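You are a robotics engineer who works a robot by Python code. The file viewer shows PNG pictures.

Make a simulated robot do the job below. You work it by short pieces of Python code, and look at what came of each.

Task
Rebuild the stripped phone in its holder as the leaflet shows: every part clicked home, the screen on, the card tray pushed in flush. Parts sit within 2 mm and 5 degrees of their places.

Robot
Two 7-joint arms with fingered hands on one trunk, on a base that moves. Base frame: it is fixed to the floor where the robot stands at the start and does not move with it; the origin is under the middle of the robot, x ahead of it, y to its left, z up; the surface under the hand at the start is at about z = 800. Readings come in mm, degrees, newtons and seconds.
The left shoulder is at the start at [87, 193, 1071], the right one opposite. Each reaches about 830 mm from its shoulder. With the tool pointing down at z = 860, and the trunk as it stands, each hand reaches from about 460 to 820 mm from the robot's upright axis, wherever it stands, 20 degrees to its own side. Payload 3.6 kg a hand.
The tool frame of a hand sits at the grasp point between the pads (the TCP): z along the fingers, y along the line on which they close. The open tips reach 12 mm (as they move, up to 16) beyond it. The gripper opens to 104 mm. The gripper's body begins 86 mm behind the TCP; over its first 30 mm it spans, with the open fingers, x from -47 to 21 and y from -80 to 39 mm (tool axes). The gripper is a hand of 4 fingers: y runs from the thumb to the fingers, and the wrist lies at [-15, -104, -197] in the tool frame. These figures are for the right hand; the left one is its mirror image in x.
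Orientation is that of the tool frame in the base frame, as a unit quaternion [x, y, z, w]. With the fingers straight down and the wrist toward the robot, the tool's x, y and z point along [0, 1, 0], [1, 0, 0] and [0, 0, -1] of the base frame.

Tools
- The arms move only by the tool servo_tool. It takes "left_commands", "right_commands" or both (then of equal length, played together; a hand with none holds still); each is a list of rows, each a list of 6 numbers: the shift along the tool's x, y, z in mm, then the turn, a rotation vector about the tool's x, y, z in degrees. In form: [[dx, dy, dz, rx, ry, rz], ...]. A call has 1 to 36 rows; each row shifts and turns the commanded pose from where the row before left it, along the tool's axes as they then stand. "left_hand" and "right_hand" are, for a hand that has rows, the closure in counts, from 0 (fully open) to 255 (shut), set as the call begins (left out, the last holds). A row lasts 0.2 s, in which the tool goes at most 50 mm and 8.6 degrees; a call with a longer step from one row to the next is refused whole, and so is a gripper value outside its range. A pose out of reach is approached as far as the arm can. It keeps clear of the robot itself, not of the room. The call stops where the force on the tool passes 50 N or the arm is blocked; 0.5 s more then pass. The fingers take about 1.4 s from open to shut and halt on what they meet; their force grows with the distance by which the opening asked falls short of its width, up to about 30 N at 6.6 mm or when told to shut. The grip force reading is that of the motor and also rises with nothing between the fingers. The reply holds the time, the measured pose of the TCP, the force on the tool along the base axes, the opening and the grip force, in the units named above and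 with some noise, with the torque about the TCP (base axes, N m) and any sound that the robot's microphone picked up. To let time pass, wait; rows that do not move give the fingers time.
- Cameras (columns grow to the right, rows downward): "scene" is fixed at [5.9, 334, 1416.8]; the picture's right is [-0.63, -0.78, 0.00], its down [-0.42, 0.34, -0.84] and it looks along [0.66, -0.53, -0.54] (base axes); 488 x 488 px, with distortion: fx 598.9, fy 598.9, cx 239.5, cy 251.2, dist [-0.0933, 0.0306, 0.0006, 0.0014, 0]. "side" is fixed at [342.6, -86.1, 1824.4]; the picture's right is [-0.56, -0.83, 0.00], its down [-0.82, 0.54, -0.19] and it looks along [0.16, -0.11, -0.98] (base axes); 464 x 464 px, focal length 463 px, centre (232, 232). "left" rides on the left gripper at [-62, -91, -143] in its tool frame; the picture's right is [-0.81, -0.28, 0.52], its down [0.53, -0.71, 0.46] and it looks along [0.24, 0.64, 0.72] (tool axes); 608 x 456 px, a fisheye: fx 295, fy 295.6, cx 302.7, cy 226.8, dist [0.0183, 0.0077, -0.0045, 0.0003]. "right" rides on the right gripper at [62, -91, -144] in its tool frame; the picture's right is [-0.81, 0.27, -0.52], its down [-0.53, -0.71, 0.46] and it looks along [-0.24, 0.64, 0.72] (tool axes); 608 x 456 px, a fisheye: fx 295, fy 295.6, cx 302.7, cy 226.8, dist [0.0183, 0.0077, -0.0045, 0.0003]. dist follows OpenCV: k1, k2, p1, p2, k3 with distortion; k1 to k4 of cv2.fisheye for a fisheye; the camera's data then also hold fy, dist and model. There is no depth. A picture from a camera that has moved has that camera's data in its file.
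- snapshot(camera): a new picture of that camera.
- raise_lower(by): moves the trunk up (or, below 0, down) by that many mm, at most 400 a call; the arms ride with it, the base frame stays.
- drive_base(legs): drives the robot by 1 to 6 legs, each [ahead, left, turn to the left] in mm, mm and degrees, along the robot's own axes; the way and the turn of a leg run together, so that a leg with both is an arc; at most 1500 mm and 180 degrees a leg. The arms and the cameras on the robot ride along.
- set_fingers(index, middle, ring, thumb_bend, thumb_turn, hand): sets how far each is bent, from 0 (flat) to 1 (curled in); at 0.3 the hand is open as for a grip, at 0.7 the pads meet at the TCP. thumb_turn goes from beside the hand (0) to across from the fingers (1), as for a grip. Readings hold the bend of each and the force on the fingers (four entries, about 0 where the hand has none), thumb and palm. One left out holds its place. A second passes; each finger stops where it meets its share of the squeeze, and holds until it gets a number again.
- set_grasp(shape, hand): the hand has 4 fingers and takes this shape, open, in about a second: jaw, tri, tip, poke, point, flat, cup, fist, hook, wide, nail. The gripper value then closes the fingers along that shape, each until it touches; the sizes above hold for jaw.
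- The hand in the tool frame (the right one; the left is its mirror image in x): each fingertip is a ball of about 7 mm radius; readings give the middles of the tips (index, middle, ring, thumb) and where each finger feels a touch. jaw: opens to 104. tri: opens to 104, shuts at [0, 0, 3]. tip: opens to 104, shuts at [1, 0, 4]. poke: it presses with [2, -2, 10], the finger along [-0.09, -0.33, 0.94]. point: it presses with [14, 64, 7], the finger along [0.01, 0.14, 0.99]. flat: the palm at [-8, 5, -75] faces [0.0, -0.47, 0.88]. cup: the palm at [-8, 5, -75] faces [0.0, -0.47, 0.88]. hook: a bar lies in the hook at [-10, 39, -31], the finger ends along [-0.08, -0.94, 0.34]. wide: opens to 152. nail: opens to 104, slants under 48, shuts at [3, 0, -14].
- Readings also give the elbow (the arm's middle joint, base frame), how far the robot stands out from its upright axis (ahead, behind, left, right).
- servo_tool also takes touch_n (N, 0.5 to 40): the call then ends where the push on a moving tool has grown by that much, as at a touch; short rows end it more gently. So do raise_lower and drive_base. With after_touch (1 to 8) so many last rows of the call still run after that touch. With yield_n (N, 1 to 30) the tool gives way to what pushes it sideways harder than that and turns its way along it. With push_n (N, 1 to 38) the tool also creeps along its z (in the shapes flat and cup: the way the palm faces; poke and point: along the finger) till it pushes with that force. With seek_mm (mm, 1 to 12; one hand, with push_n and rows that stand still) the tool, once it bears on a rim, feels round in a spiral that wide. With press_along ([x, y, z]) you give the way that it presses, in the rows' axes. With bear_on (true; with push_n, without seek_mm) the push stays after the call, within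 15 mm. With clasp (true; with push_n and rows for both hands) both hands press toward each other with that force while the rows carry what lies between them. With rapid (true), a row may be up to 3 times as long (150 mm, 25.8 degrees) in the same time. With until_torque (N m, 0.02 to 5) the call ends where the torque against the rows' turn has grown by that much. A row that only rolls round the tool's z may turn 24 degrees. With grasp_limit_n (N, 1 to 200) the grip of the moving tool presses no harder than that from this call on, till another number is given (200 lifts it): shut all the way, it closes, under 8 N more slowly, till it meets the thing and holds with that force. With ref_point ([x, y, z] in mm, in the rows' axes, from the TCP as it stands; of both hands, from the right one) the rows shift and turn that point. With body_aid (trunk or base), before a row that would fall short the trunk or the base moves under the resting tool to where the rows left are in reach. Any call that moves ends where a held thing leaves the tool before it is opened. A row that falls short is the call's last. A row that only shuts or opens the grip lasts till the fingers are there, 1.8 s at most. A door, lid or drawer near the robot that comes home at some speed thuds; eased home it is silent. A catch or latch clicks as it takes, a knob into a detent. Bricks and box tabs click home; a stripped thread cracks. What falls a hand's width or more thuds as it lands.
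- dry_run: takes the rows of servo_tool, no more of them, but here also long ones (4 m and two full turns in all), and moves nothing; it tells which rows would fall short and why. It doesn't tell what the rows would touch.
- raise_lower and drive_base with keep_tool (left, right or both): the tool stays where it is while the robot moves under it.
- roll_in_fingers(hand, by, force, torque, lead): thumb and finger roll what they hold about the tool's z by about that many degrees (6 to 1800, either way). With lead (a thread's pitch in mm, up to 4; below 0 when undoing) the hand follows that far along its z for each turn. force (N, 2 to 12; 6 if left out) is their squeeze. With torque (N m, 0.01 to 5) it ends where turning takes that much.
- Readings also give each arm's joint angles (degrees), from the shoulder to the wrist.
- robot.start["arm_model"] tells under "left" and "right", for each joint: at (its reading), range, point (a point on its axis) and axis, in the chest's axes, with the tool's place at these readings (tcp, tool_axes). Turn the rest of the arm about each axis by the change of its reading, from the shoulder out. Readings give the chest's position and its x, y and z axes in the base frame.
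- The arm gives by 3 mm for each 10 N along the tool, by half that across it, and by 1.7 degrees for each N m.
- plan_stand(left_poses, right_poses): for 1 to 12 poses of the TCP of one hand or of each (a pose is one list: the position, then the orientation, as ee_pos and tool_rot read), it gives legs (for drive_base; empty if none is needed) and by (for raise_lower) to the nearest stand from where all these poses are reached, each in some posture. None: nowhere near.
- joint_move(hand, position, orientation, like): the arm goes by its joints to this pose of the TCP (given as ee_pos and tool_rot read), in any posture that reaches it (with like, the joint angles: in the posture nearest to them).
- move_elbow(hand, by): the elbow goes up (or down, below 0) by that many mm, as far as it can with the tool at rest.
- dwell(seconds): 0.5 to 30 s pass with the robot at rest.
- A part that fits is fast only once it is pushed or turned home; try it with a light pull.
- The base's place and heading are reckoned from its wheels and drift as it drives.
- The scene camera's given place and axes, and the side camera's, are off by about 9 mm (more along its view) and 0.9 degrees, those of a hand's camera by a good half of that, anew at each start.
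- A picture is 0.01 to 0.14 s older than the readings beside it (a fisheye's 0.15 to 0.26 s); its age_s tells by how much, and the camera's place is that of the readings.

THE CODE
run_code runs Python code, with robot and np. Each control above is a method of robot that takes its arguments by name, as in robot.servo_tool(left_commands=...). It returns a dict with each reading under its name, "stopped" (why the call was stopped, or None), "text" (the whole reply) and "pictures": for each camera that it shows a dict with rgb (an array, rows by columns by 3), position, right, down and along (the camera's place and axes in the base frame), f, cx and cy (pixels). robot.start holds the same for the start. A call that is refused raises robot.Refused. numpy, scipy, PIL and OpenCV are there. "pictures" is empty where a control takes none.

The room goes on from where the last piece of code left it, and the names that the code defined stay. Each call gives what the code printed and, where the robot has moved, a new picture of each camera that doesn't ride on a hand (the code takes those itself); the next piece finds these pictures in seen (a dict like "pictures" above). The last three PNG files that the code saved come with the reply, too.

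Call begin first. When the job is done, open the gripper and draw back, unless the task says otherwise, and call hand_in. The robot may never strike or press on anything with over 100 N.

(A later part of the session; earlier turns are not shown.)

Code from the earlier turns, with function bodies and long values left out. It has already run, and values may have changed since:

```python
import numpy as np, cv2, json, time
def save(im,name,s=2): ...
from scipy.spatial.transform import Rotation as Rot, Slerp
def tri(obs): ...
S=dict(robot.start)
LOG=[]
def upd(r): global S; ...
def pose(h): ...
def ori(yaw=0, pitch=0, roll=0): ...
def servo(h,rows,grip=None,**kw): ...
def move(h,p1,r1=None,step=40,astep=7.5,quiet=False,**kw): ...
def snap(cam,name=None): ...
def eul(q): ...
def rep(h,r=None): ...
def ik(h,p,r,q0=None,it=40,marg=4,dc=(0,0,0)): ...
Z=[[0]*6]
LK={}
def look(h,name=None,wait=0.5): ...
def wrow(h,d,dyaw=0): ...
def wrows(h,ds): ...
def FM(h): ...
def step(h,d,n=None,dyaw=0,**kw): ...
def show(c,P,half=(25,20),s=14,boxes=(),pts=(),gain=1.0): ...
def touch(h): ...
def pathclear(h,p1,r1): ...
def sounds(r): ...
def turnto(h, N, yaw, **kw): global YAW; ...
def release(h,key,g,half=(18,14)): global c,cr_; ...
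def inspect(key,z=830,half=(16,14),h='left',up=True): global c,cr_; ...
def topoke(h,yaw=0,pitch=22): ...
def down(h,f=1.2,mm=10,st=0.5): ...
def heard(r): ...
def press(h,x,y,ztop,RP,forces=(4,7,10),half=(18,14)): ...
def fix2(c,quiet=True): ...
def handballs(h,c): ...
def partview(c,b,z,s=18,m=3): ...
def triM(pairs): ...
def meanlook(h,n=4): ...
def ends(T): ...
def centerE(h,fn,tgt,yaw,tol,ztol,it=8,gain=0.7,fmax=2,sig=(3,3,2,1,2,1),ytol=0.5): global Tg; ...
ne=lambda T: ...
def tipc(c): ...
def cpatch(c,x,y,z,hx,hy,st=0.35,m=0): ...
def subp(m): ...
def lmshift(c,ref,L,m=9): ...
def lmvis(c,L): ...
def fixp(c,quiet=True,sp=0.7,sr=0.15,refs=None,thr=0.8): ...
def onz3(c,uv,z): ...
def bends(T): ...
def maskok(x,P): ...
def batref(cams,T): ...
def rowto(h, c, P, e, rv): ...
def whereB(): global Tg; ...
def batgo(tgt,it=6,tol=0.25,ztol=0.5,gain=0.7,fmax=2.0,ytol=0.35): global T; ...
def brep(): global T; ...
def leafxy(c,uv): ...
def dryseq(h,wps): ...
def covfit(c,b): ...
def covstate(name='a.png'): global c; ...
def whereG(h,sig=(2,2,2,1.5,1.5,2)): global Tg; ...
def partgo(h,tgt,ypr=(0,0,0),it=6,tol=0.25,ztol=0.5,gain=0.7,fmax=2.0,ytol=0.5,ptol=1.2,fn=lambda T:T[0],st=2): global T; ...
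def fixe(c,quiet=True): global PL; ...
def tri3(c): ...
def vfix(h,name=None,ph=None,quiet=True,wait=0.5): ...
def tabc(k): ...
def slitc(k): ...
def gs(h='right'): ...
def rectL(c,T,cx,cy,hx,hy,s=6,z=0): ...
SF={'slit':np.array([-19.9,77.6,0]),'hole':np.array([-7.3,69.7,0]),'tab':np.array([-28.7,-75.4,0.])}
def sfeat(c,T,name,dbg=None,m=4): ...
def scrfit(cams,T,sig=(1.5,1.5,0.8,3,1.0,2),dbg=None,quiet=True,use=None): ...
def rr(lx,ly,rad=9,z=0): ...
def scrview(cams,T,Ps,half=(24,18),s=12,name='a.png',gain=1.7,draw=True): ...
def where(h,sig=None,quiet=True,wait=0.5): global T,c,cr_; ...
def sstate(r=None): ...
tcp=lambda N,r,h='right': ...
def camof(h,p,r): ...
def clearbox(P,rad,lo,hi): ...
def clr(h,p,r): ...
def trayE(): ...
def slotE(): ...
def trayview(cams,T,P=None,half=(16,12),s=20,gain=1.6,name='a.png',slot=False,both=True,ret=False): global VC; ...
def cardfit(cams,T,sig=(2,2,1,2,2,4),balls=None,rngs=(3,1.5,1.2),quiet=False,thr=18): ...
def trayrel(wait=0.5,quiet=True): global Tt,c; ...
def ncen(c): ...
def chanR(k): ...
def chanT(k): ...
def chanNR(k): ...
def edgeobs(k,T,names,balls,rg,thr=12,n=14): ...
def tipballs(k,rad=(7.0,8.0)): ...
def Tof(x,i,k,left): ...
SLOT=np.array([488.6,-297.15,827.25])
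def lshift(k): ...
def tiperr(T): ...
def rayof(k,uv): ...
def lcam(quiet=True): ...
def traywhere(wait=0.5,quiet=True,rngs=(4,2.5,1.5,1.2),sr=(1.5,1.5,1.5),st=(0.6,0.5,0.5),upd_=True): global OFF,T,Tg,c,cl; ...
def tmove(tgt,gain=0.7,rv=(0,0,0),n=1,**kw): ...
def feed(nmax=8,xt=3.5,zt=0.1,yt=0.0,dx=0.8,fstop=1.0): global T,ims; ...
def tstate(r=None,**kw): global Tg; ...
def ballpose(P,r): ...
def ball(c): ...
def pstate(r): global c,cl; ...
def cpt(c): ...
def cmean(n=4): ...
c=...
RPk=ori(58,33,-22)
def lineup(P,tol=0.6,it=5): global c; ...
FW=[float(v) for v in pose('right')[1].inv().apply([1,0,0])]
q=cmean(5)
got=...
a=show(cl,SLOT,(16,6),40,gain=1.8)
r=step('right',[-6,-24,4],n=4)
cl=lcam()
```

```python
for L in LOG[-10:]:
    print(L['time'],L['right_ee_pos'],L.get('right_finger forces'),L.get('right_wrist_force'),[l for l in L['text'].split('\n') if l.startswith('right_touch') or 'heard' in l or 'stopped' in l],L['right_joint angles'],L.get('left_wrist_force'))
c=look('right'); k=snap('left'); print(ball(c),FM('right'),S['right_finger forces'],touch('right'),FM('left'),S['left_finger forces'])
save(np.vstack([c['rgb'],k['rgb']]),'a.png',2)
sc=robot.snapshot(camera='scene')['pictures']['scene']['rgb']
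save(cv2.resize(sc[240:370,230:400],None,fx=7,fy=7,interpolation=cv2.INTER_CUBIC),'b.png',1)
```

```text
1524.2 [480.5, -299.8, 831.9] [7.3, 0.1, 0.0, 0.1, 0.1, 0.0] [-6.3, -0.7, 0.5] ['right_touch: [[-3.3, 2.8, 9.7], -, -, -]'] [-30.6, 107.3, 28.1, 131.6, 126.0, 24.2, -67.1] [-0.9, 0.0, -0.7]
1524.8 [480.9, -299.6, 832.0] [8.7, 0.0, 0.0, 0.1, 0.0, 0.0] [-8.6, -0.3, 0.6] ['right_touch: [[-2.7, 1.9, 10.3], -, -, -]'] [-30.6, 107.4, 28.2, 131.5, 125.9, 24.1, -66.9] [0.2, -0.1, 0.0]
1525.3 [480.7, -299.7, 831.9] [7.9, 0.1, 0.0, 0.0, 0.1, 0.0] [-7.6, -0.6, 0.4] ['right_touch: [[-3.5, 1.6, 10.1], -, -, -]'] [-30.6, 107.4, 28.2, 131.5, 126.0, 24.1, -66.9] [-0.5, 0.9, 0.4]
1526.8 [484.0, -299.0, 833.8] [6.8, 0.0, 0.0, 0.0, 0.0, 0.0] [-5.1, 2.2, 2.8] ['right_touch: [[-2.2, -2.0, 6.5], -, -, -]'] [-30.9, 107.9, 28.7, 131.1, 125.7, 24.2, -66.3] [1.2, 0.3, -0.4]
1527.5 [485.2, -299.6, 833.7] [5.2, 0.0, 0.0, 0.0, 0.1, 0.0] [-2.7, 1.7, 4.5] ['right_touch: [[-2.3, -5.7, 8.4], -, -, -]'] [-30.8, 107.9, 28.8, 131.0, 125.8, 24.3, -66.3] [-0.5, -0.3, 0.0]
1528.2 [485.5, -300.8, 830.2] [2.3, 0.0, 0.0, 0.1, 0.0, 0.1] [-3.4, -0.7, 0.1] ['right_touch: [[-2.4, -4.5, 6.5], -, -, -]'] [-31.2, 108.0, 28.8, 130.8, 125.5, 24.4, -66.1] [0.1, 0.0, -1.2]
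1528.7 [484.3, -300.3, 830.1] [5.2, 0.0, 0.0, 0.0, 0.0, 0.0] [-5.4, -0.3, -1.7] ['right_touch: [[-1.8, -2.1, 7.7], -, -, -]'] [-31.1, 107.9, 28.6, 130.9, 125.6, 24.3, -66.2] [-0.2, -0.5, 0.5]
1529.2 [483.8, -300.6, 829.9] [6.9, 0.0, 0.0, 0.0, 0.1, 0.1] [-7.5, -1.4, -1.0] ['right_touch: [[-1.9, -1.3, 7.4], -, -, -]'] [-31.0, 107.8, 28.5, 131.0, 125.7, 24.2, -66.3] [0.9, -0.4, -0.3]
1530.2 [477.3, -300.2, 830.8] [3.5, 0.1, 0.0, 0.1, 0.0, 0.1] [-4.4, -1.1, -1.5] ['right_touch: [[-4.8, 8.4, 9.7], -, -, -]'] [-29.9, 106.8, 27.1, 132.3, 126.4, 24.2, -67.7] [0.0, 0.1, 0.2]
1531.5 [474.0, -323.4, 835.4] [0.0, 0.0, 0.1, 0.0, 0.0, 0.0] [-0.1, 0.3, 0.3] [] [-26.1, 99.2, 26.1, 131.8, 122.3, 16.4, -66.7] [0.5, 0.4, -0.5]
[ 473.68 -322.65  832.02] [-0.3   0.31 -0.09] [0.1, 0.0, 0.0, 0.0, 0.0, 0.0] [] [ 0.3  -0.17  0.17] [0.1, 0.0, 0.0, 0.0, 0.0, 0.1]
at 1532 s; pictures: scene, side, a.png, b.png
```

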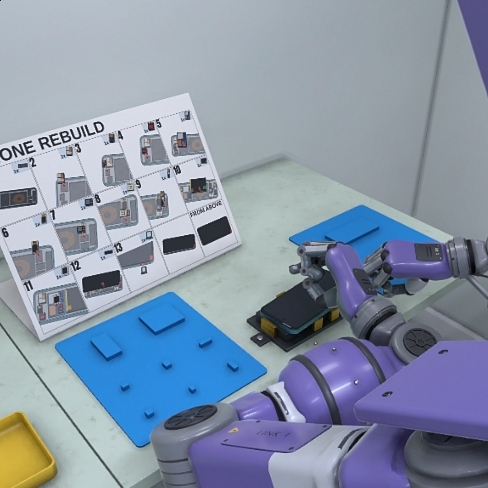

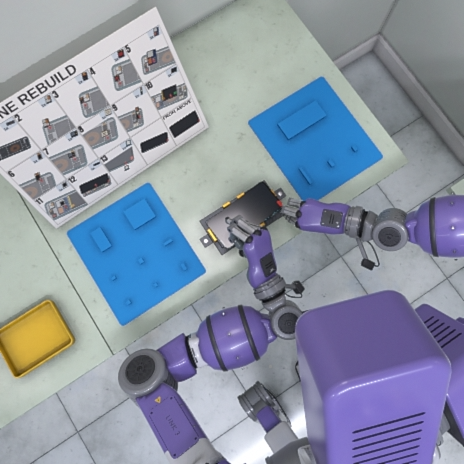

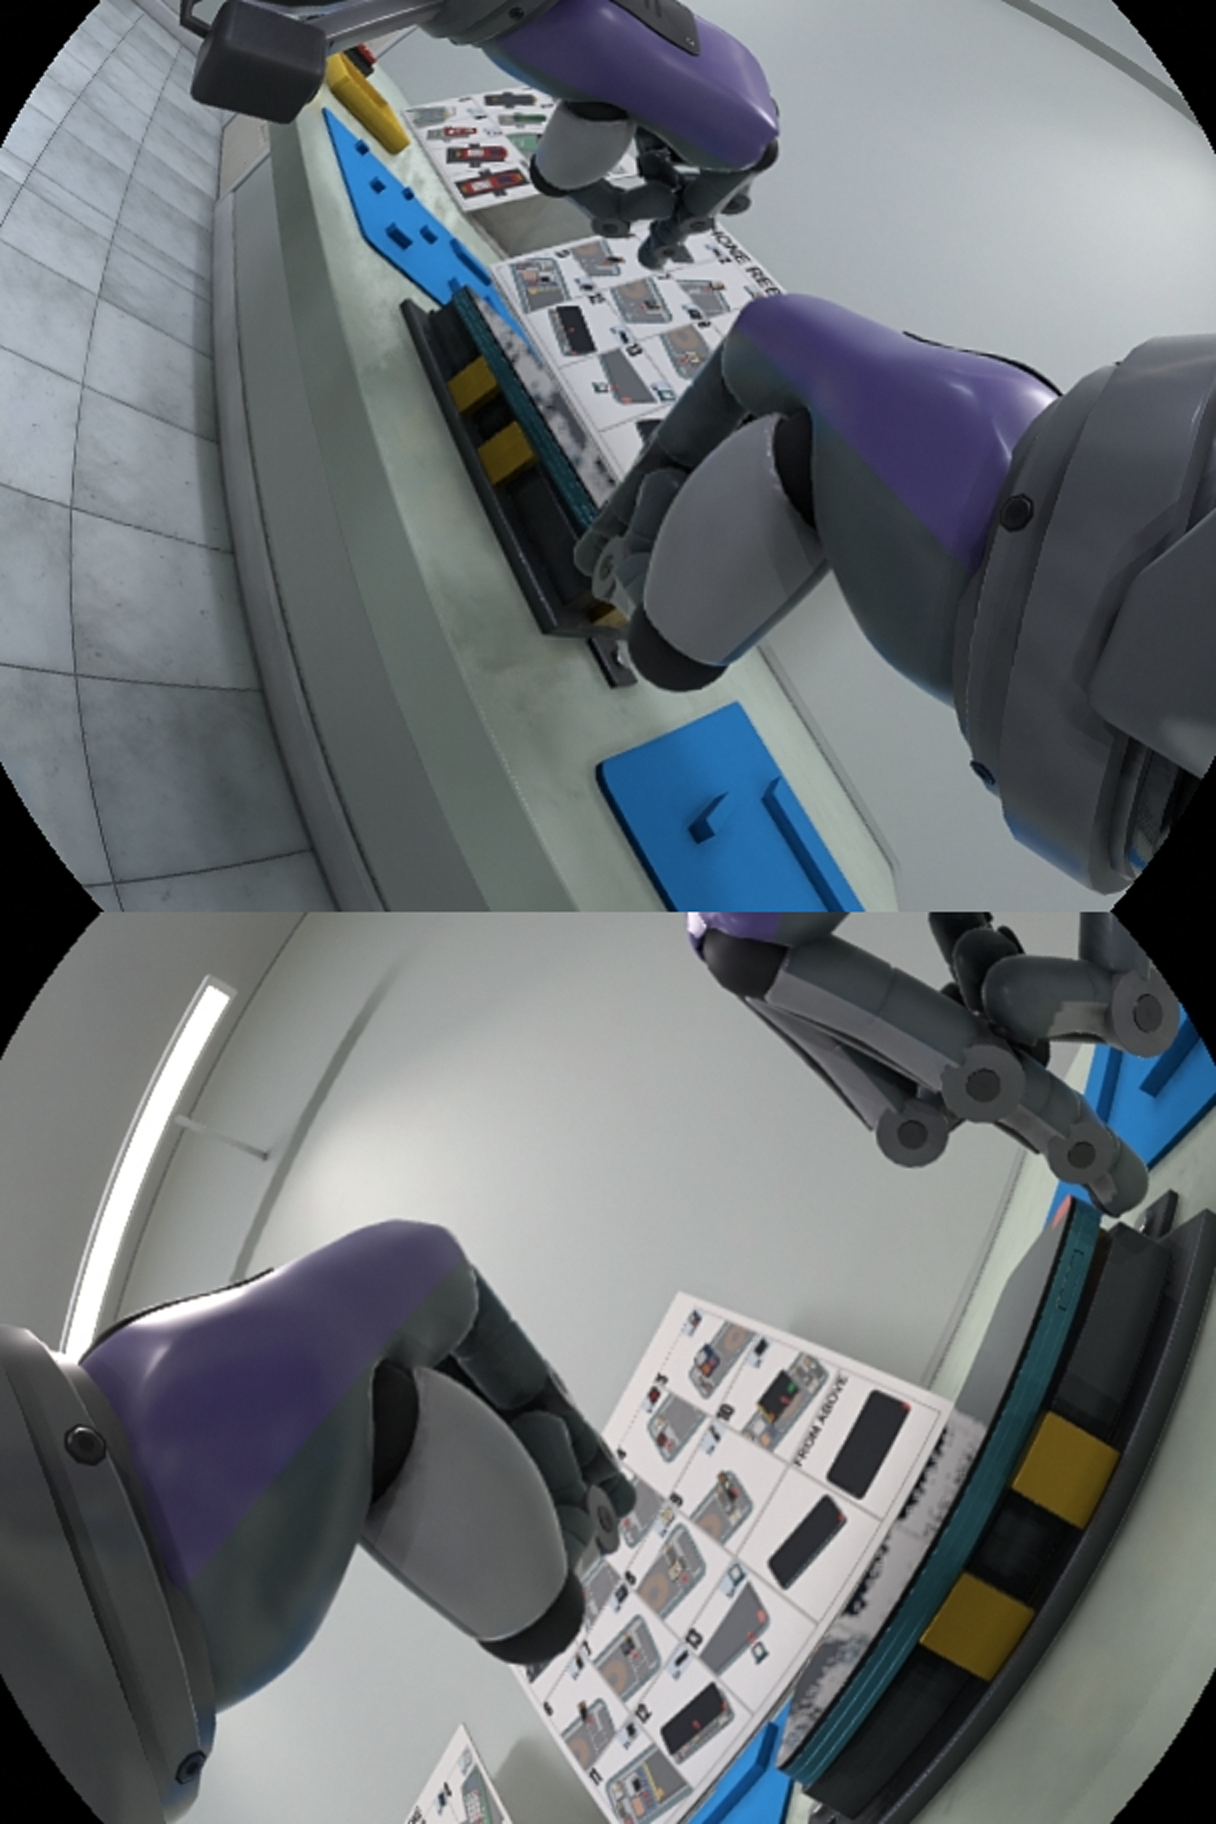

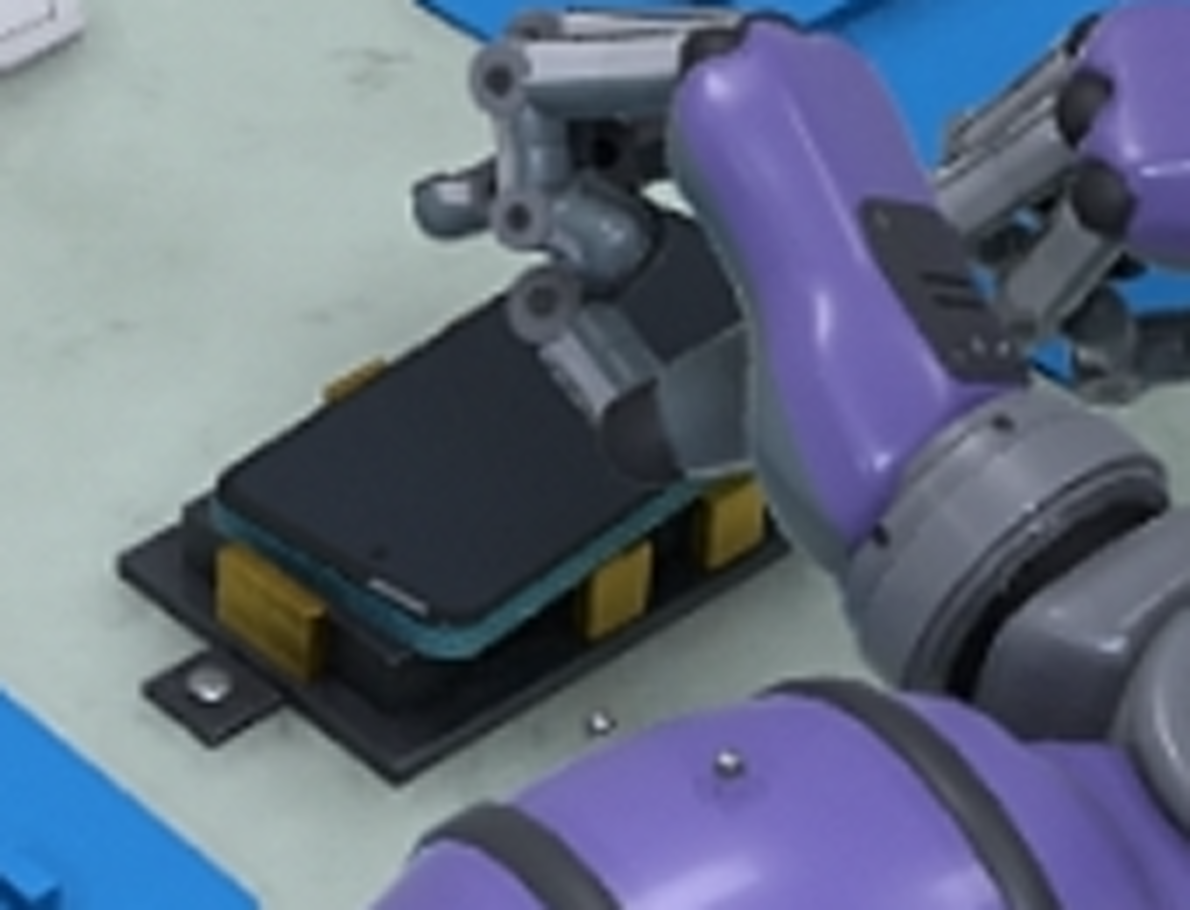

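```python
step('right',[-10,-15,10],n=2); step('right',[0,-30,50])
# left hand back to its old observer pose
p0,r0=pose('left'); pL,rL=np.array([612,-84,878.]),ori(-52,25,30)
print(dryseq('left',[(p0+[0,10,40],r0),(pL+[0,0,50],rL),(pL,rL)]).split('\n')[0])
move('left',p0+[0,10,40],r0,quiet=True); move('left',pL+[0,0,50],rL,quiet=True); move('left',pL,rL,step=15,touch_n=5)
k=LK['pre_scr_R']; print(k['tp'],eul(k['tr']),k['position'])
k=LK['after_cov_R']; print(k['tp'],eul(k['tr']),k['position'])
print(S['right_joint angles'],pose('right')[0])
cl=vfix('left','sk_L',ph=True,quiet=False); save(cl['rgb'],'a.png',2)
```

```text
every row is in reach
left t 1539.0 p [612.3 -82.8 878.9] ypr [-51.9  25.   30.2] F [0.7, -0.2, 0.7] w 0.0 g 0.1 stop None ["left joints allow a turn about the tool's z of: [240.0, -150.0]"]
[ 524.33 -244.94  849.74] [ 0.29  0.13 -0.16] [ 426.47 -182.7   996.77]
[ 648.35 -340.1   887.62] [ 54.41  26.04 -20.16] [ 478.76 -389.27  949.98]
[-67.6, 84.4, 79.0, 133.4, 165.0, 0.4, -108.9] [ 462.9 -360.5  878.3]
fixp left [-0.39 -0.98  0.06 -0.11  0.03  0.22] ['tabL', 'clampL', 'baseFL', 'clampN2'] res [0.08 0.13 0.06 0.12]
at 1540 s; pictures: scene, side, a.png
```

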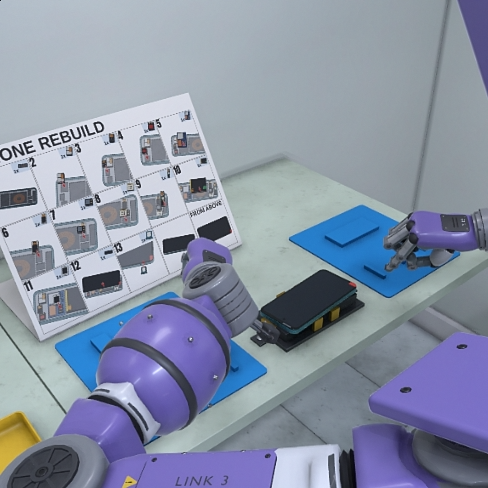

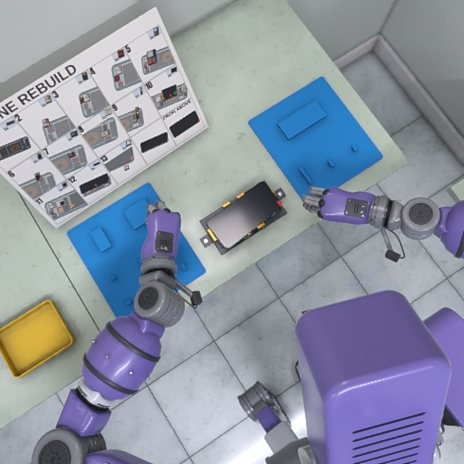

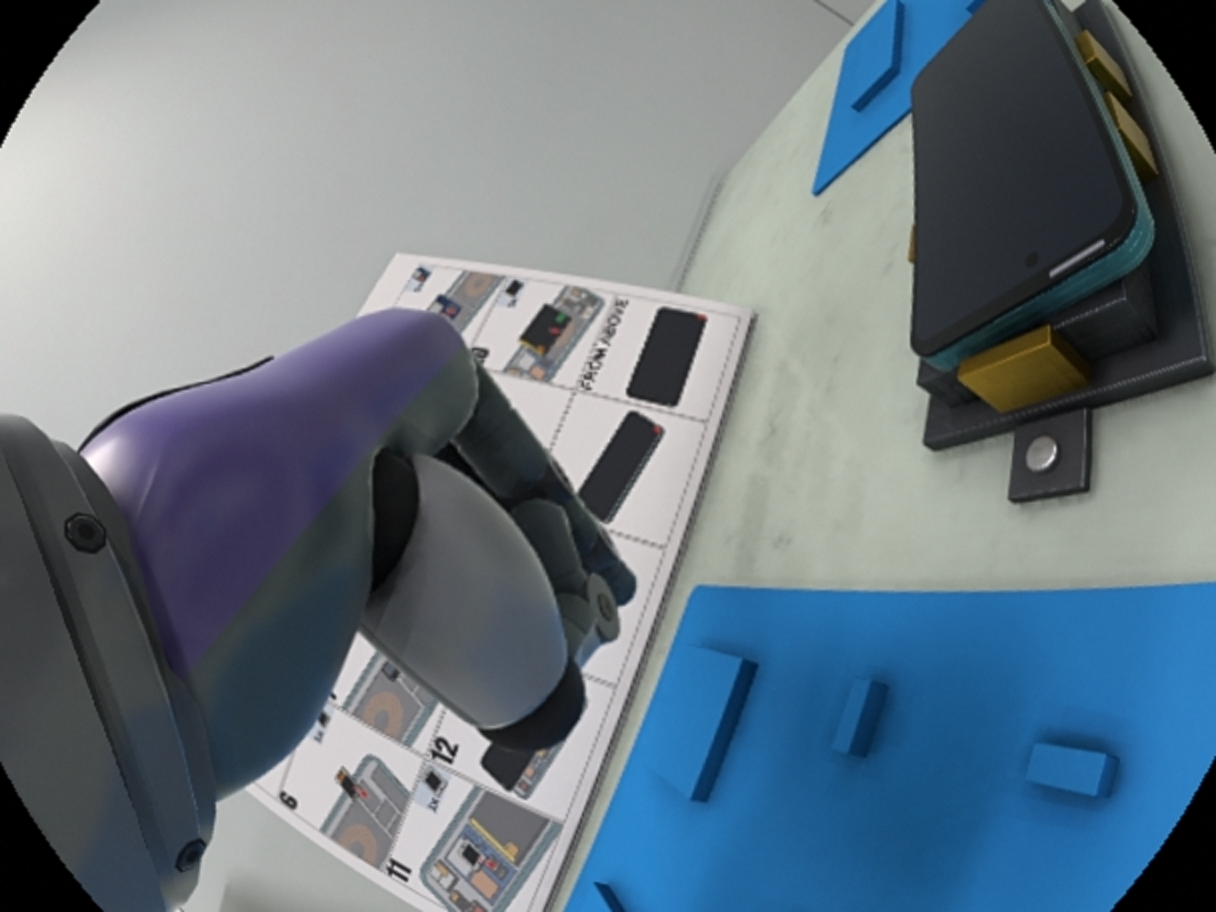

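```python
step('right',[20,-40,70])
tgtp=[560,-430,950]; tq=ori(20,10,0).as_quat()
try:
    r=upd(robot.joint_move(hand='right',position=tgtp,orientation=[float(v) for v in tq],like=[-42,128,62,95,50,-50,60])); rep('right',r)
except robot.Refused as e: print('refused',e)
print(S['right_joint angles'])
```

```text
right t 1544.9 p [ 560.3 -430.6  949.7] ypr [19.9  9.9  0.2] F [-0.9, 0.5, -0.1] w 0.0 g 0.2 stop None []
[-19.1, 104.8, 58.7, 111.0, 85.7, -45.5, 19.6]
at 1545 s; pictures: scene, side
```

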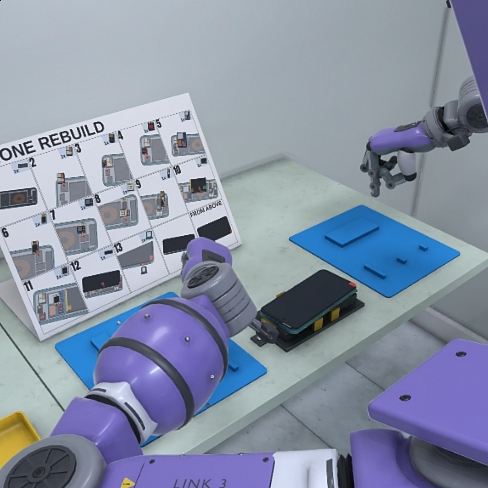

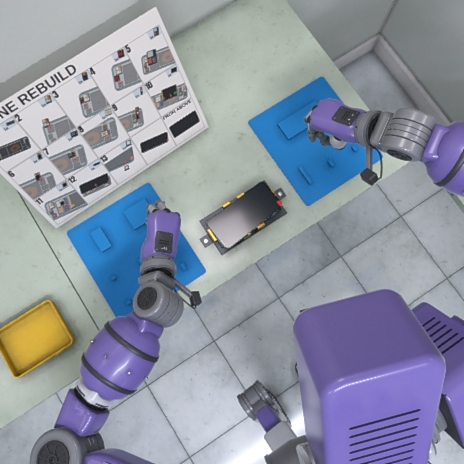

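```python
p,r=np.array([648,-340,890.]),ori(54,26,-20); print(pathclear('right',p,r)); move('right',p,r)
c1=look('right','sk_R1'); 
p,r=np.array([524.5,-245,862.]),ori(0,0,0); print(pathclear('right',p+[0,0,30],r)); move('right',p+[0,0,30],r,quiet=True); move('right',p,r,step=8,touch_n=3)
c2=vfix('right','sk_R2',ph=True,quiet=False); cl=vfix('left','sk_L',ph=True,quiet=False,wait=0)
print(S['right_joint angles'])
save(c1['rgb'],'a.png',2); save(c2['rgb'],'b.png',2)
```

```text
(129, (105, 852), 'every row is in reach')
right t 1546.3 p [ 646.9 -340.1  888.8] ypr [ 53.9  26.  -20.3] F [0.0, 0.4, 0.3] w 0.0 g 0.1 stop None ["right joints allow a turn about the tool's z of: [0.0, 0.0]"]
(75, (106, 851), 'every row is in reach')
right t 1550.6 p [ 521.4 -246.5  860.7] ypr [-0.2 -0.1  0.2] F [0.2, 0.7, -1.3] w 0.0 g 0.0 stop None ["right joints allow a turn about the tool's z of: [30.0, -130.0]"]
fixp right [ 0.17 -0.05 -0.45 -0.   -0.01  0.15] ['tabL', 'clampL', 'baseNL', 'baseNR'] res [0.01 0.04 0.03 0.04]
fixp left [-0.09 -0.94  0.72 -0.22  0.07  0.21] ['tabL', 'clampL', 'baseFL', 'clampN2'] res [0.02 0.12 0.06 0.08]
[-47.1, 134.6, 79.1, 122.9, 55.4, -76.3, 84.2]
at 1551 s; pictures: scene, side, a.png, b.png
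```

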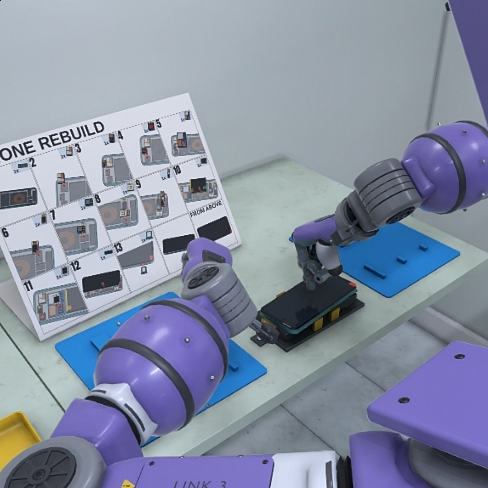

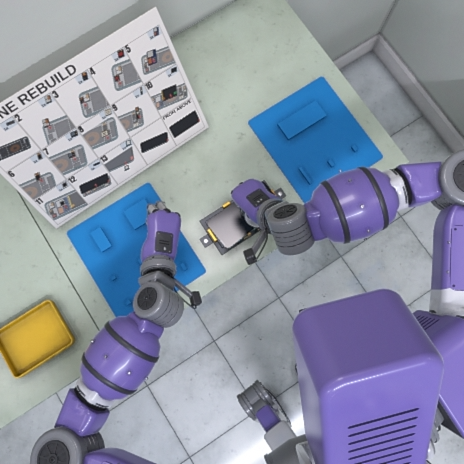

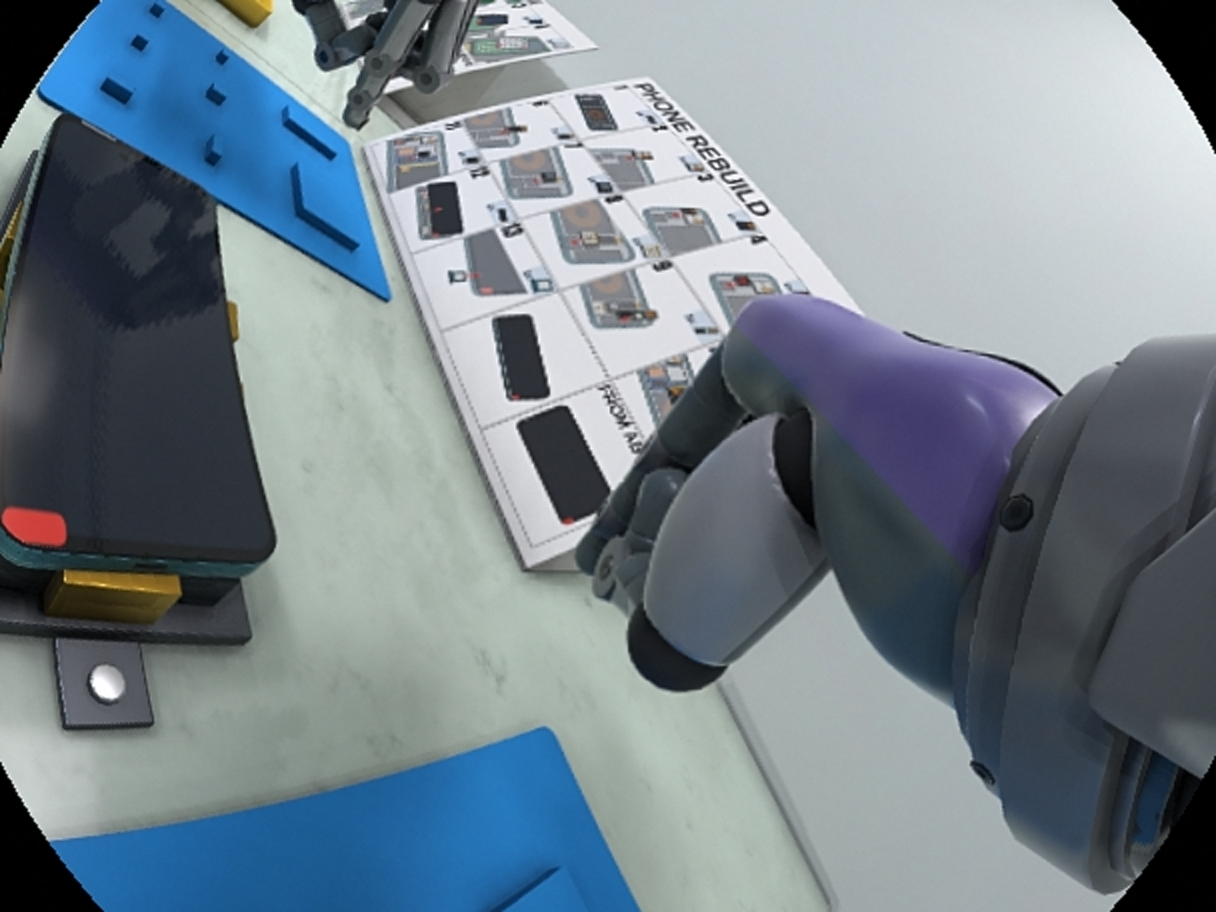

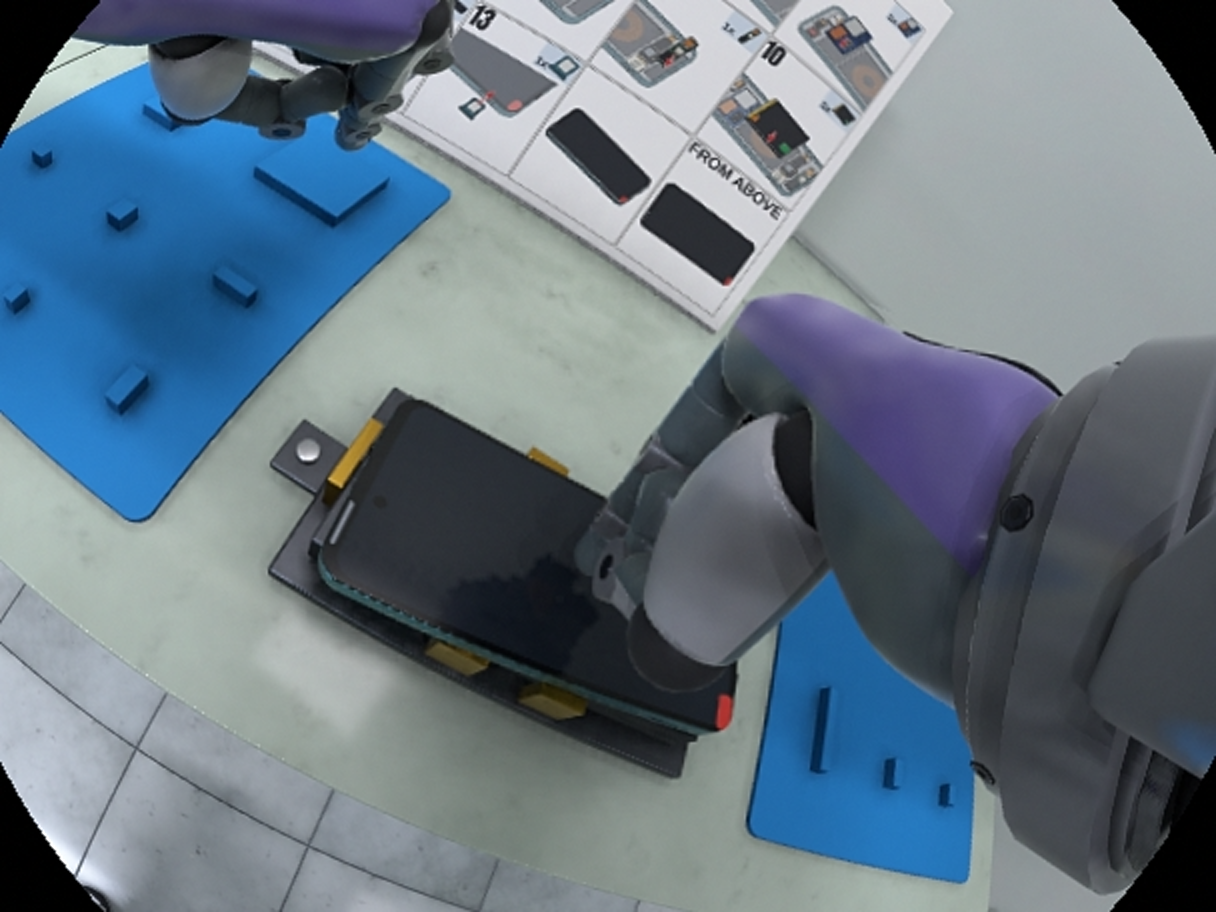

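```python
c1=LK['sk_R1']; c2=LK['sk_R2']; cl=LK['sk_L']
Ps=tri([(c2,np.array([342,523])/2-.25),(cl,np.array([1077,258])/2-.25)]); Pt=tri([(c2,np.array([724,711])/2-.25),(c1,np.array([35,527])/2-.25)])
Ps=Ps[0] if isinstance(Ps,tuple) else Ps; Pt=Pt[0] if isinstance(Pt,tuple) else Pt
print(Ps,Pt,np.linalg.norm(Ps-Pt),np.linalg.norm(SF['slit']-SF['tab']))
d=Ps-Pt; d0=SF['slit']-SF['tab']; yaw=np.degrees(np.arctan2(d[1],d[0])-np.arctan2(d0[1],d0[0]))
Rr=Rot.from_euler('z',yaw,degrees=True); Tp=((Ps+Pt)/2-Rr.apply((SF['slit']+SF['tab'])/2),Rr); print(Tp[0],yaw)
dbg=[]; Tp=scrfit([c2,cl],Tp,sig=(3,3,2,3,3,3),dbg=dbg,quiet=False)
scrview([c2,cl],Tp,[[497,-172,833],[556,-172,833],[497,-316,833]],half=(22,22),s=11)
scrview([c1],Tp,[[500,-320,833],[530,-322,830],[562,-316,833]],half=(22,22),s=11,name='b.png')
```

```text
[ 496.6  -171.11  836.02] [ 503.   -323.37  836.98] 152.39396323459178 153.10892364588028
[ 523.84 -245.9   836.45] 5.738698068118007
scr [ 524.4  -246.07  835.85] ypr [ 5.32 -0.05 -0.43] res [ 0.  -0.1  0.2 -0.3  0.   0.1  0.7 -0.5 -1.6  2.2  0.2 -0.1 -0.3 -0.1 -0.  -0.1]
at 1551 s; pictures: a.png, b.png
```

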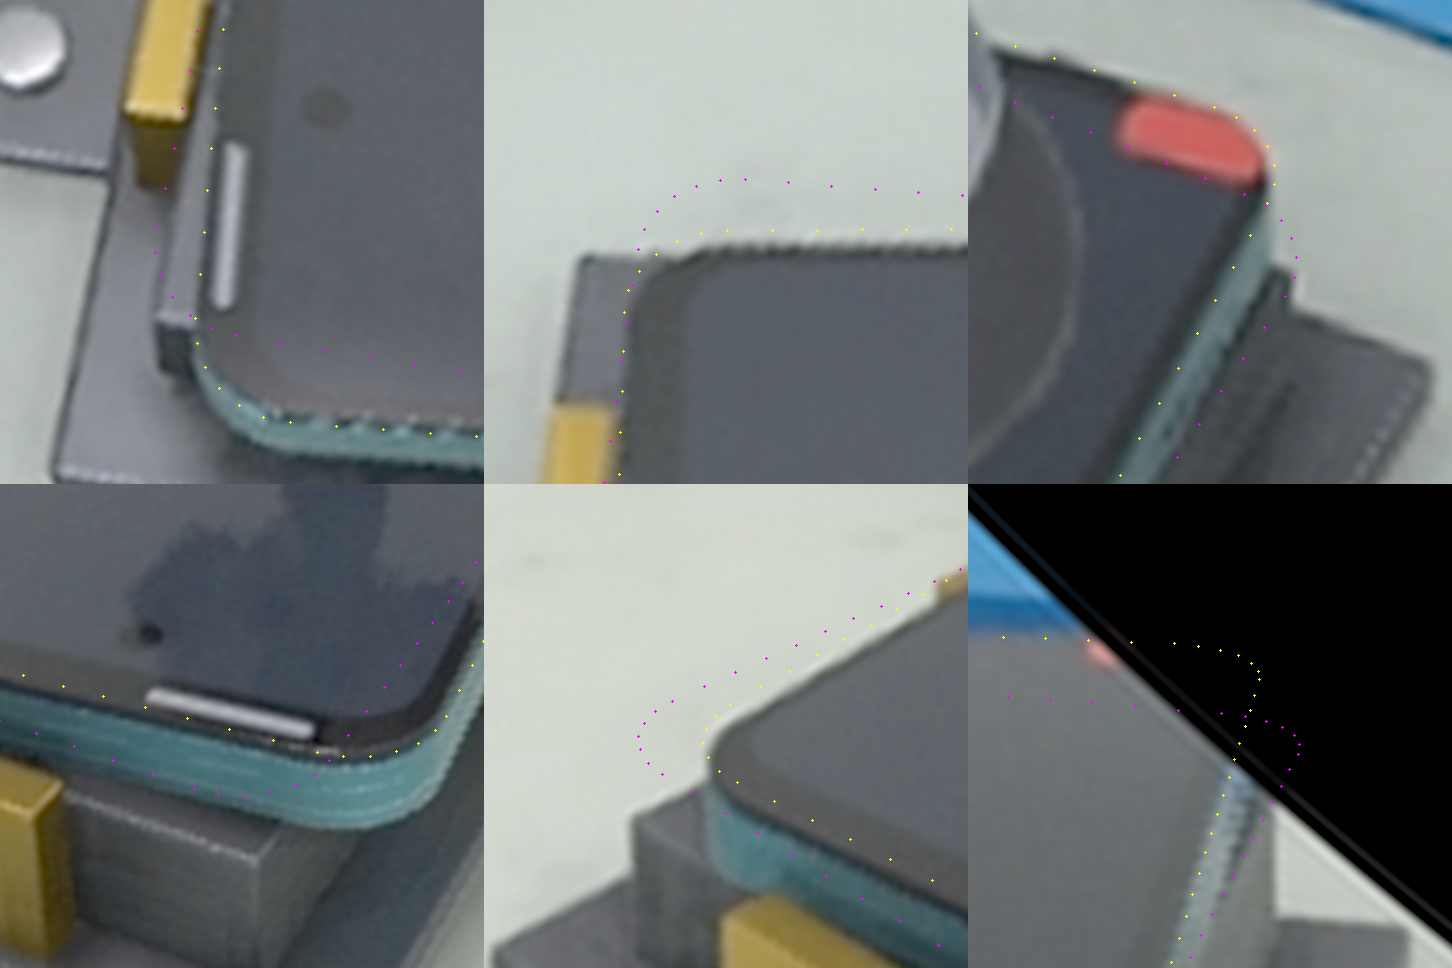

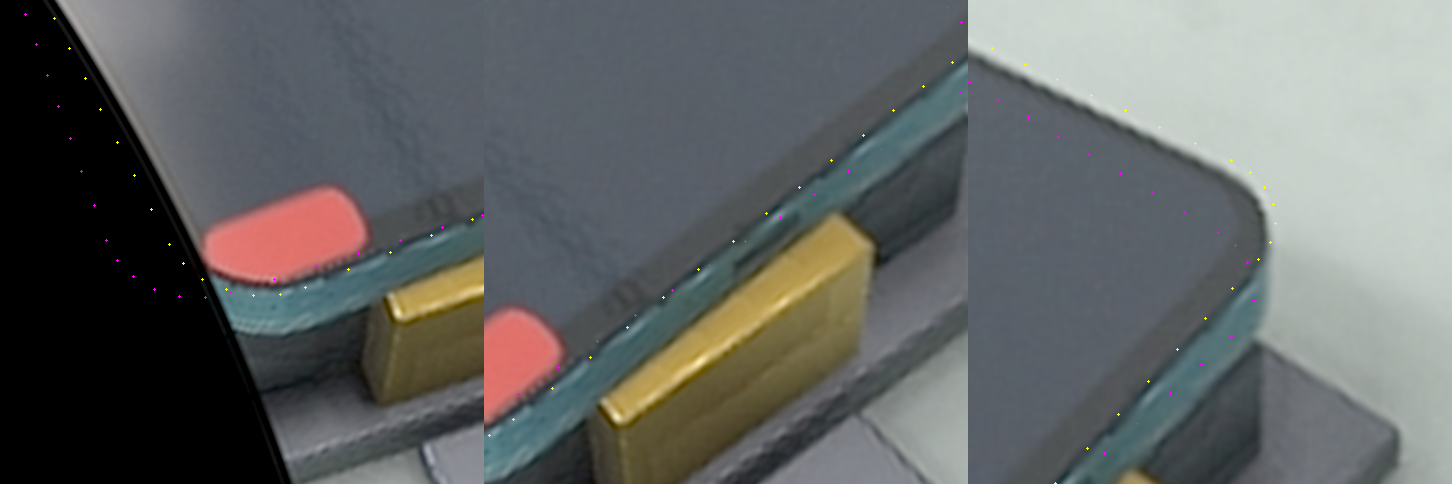

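```python
for ypr in((0,22,0),(25,25,0),(40,28,-5)):
    r=ori(*ypr); p=ballpose([468,-204,832],r)
    print(ypr,r.apply([-0.09,-0.33,0.94]).round(2),pathclear('right',p,r),dryseq('right',[(p+[0,0,25],r),(p,r),(p+[14,0,0],r)]).split('\n')[0],ik('right',p,r)[0].round())
```

```text
(0, 22, 0) [ 0.05 -0.09 -1.  ] (70, (173, 801), 'every row is in reach') every row is in reach [-62. 143.  79. 133.  23. -93. 100.]
(25, 25, 0) [ 0.13 -0.04 -0.99] (72, (173, 798), 'every row is in reach') every row is in reach [-57. 125.  73. 123.  32. -35.  70.]
(40, 28, -5) [ 0.22 -0.04 -0.97] (69, (173, 795), 'every row is in reach') every row is in reach [-62. 118.  71. 138.   2. -41.  78.]
at 1551 s; pictures: scene, side
```

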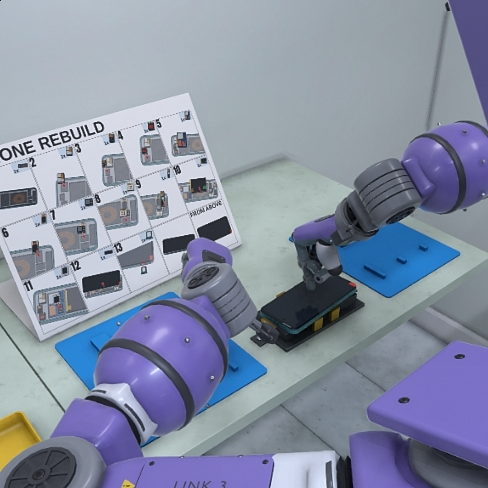

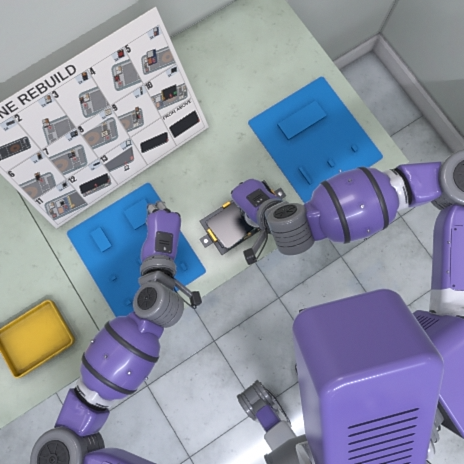

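```python
RN=ori(25,27,-3)
move('right',ballpose([466,-202,860],RN),RN,quiet=True); move('right',ballpose([466,-202,833],RN),RN,step=5,touch_n=2,quiet=True)
lineup([469,-202,833])
def phstate(r=None,use=None,show_=False):
    global c,cl,Tp
    c=look('right'); cl=vfix('left',ph=True,wait=0)
    Ql=[]
    for it in range(2):
        Q,uv,ct=sfeat(cl,Tp,'slit'); Tp=(Tp[0]+Tp[1].apply(Q-SF['slit']),Tp[1])
    print('ball',ball(c),'F',FM('right'),'slit(left cam)',Tp[0]+Tp[1].apply(SF['slit']),sounds(r) if r else '')
def phview(name='a.png'):
    A=np.hstack([show(cl,P,(30,22),8,gain=1.8) for P in([500,-175,830],[553,-175,830],[490,-245,830])])
    B=np.hstack([show(c,P,(30,22),8,gain=1.8) for P in([500,-185,830],[490,-245,830],[497,-305,830])])
    save(np.vstack([A,B]),name,1)
phstate(); phview(); save(c['rgb'],'b.png',2)
```

```text
lined [ 469.6  -202.82  831.5 ]
ball [ 469.11 -201.49  833.24] F [0.06 0.27 0.31] slit(left cam) [ 497.64 -170.7   835.25]
at 1560 s; pictures: scene, side, a.png, b.png
```

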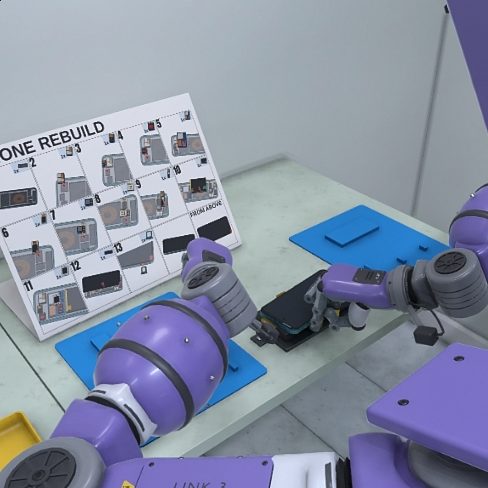

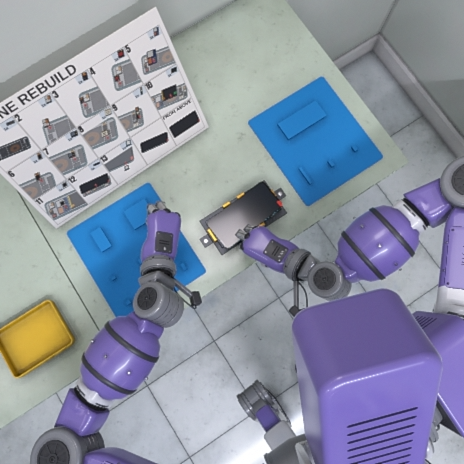

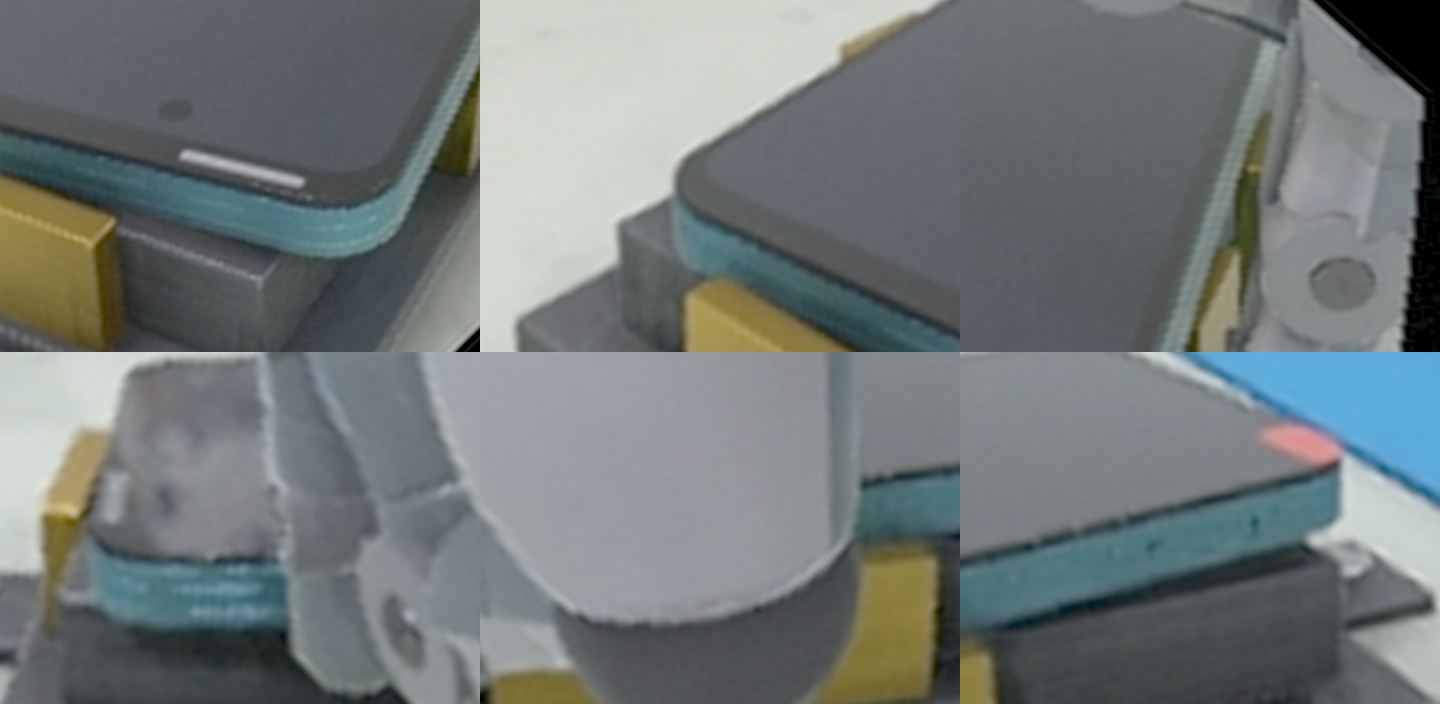

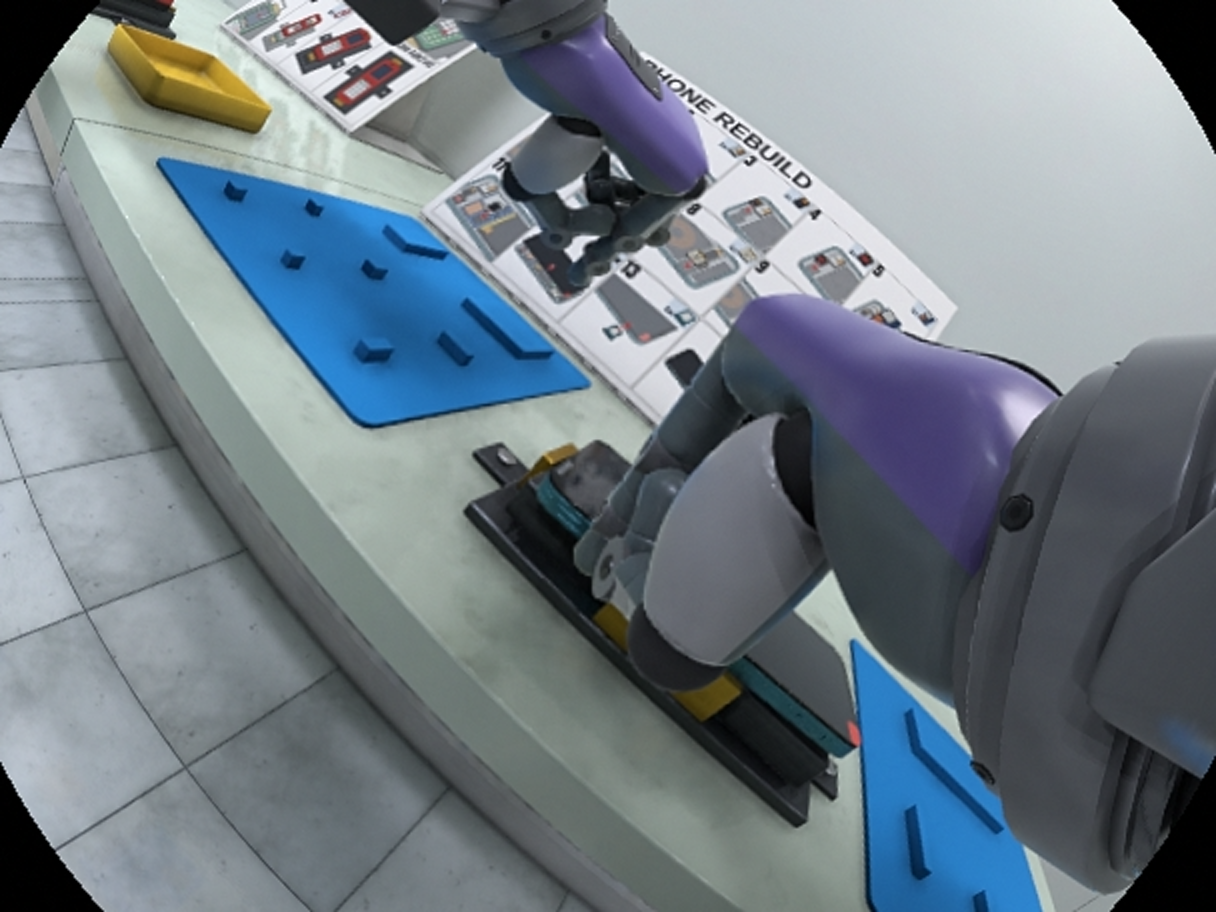

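```python
for mm in(6,2,2):
    r=servo('right',wrows('right',[[0.5,0,0]]*int(mm/0.5)),touch_n=3); phstate(r); print(S['right_finger forces'][0],cpt(c))
    if r['stopped']: break
phview()
```

```text
ball [ 475.15 -202.83  834.35] F [ 0.14 -0.12 -0.24] slit(left cam) [ 497.69 -170.65  835.25] []
0.0 None
ball [ 478.26 -201.29  835.49] F [-0.91  0.26 -0.23] slit(left cam) [ 501.94 -169.09  835.25] []
0.7 [ 486.69 -203.41  832.12]
ball [ 479.99 -201.29  834.67] F [ 0.11  0.08 -0.09] slit(left cam) [ 504.69 -167.15  835.24] []
0.0 None
at 1566 s; pictures: scene, side, a.png
```

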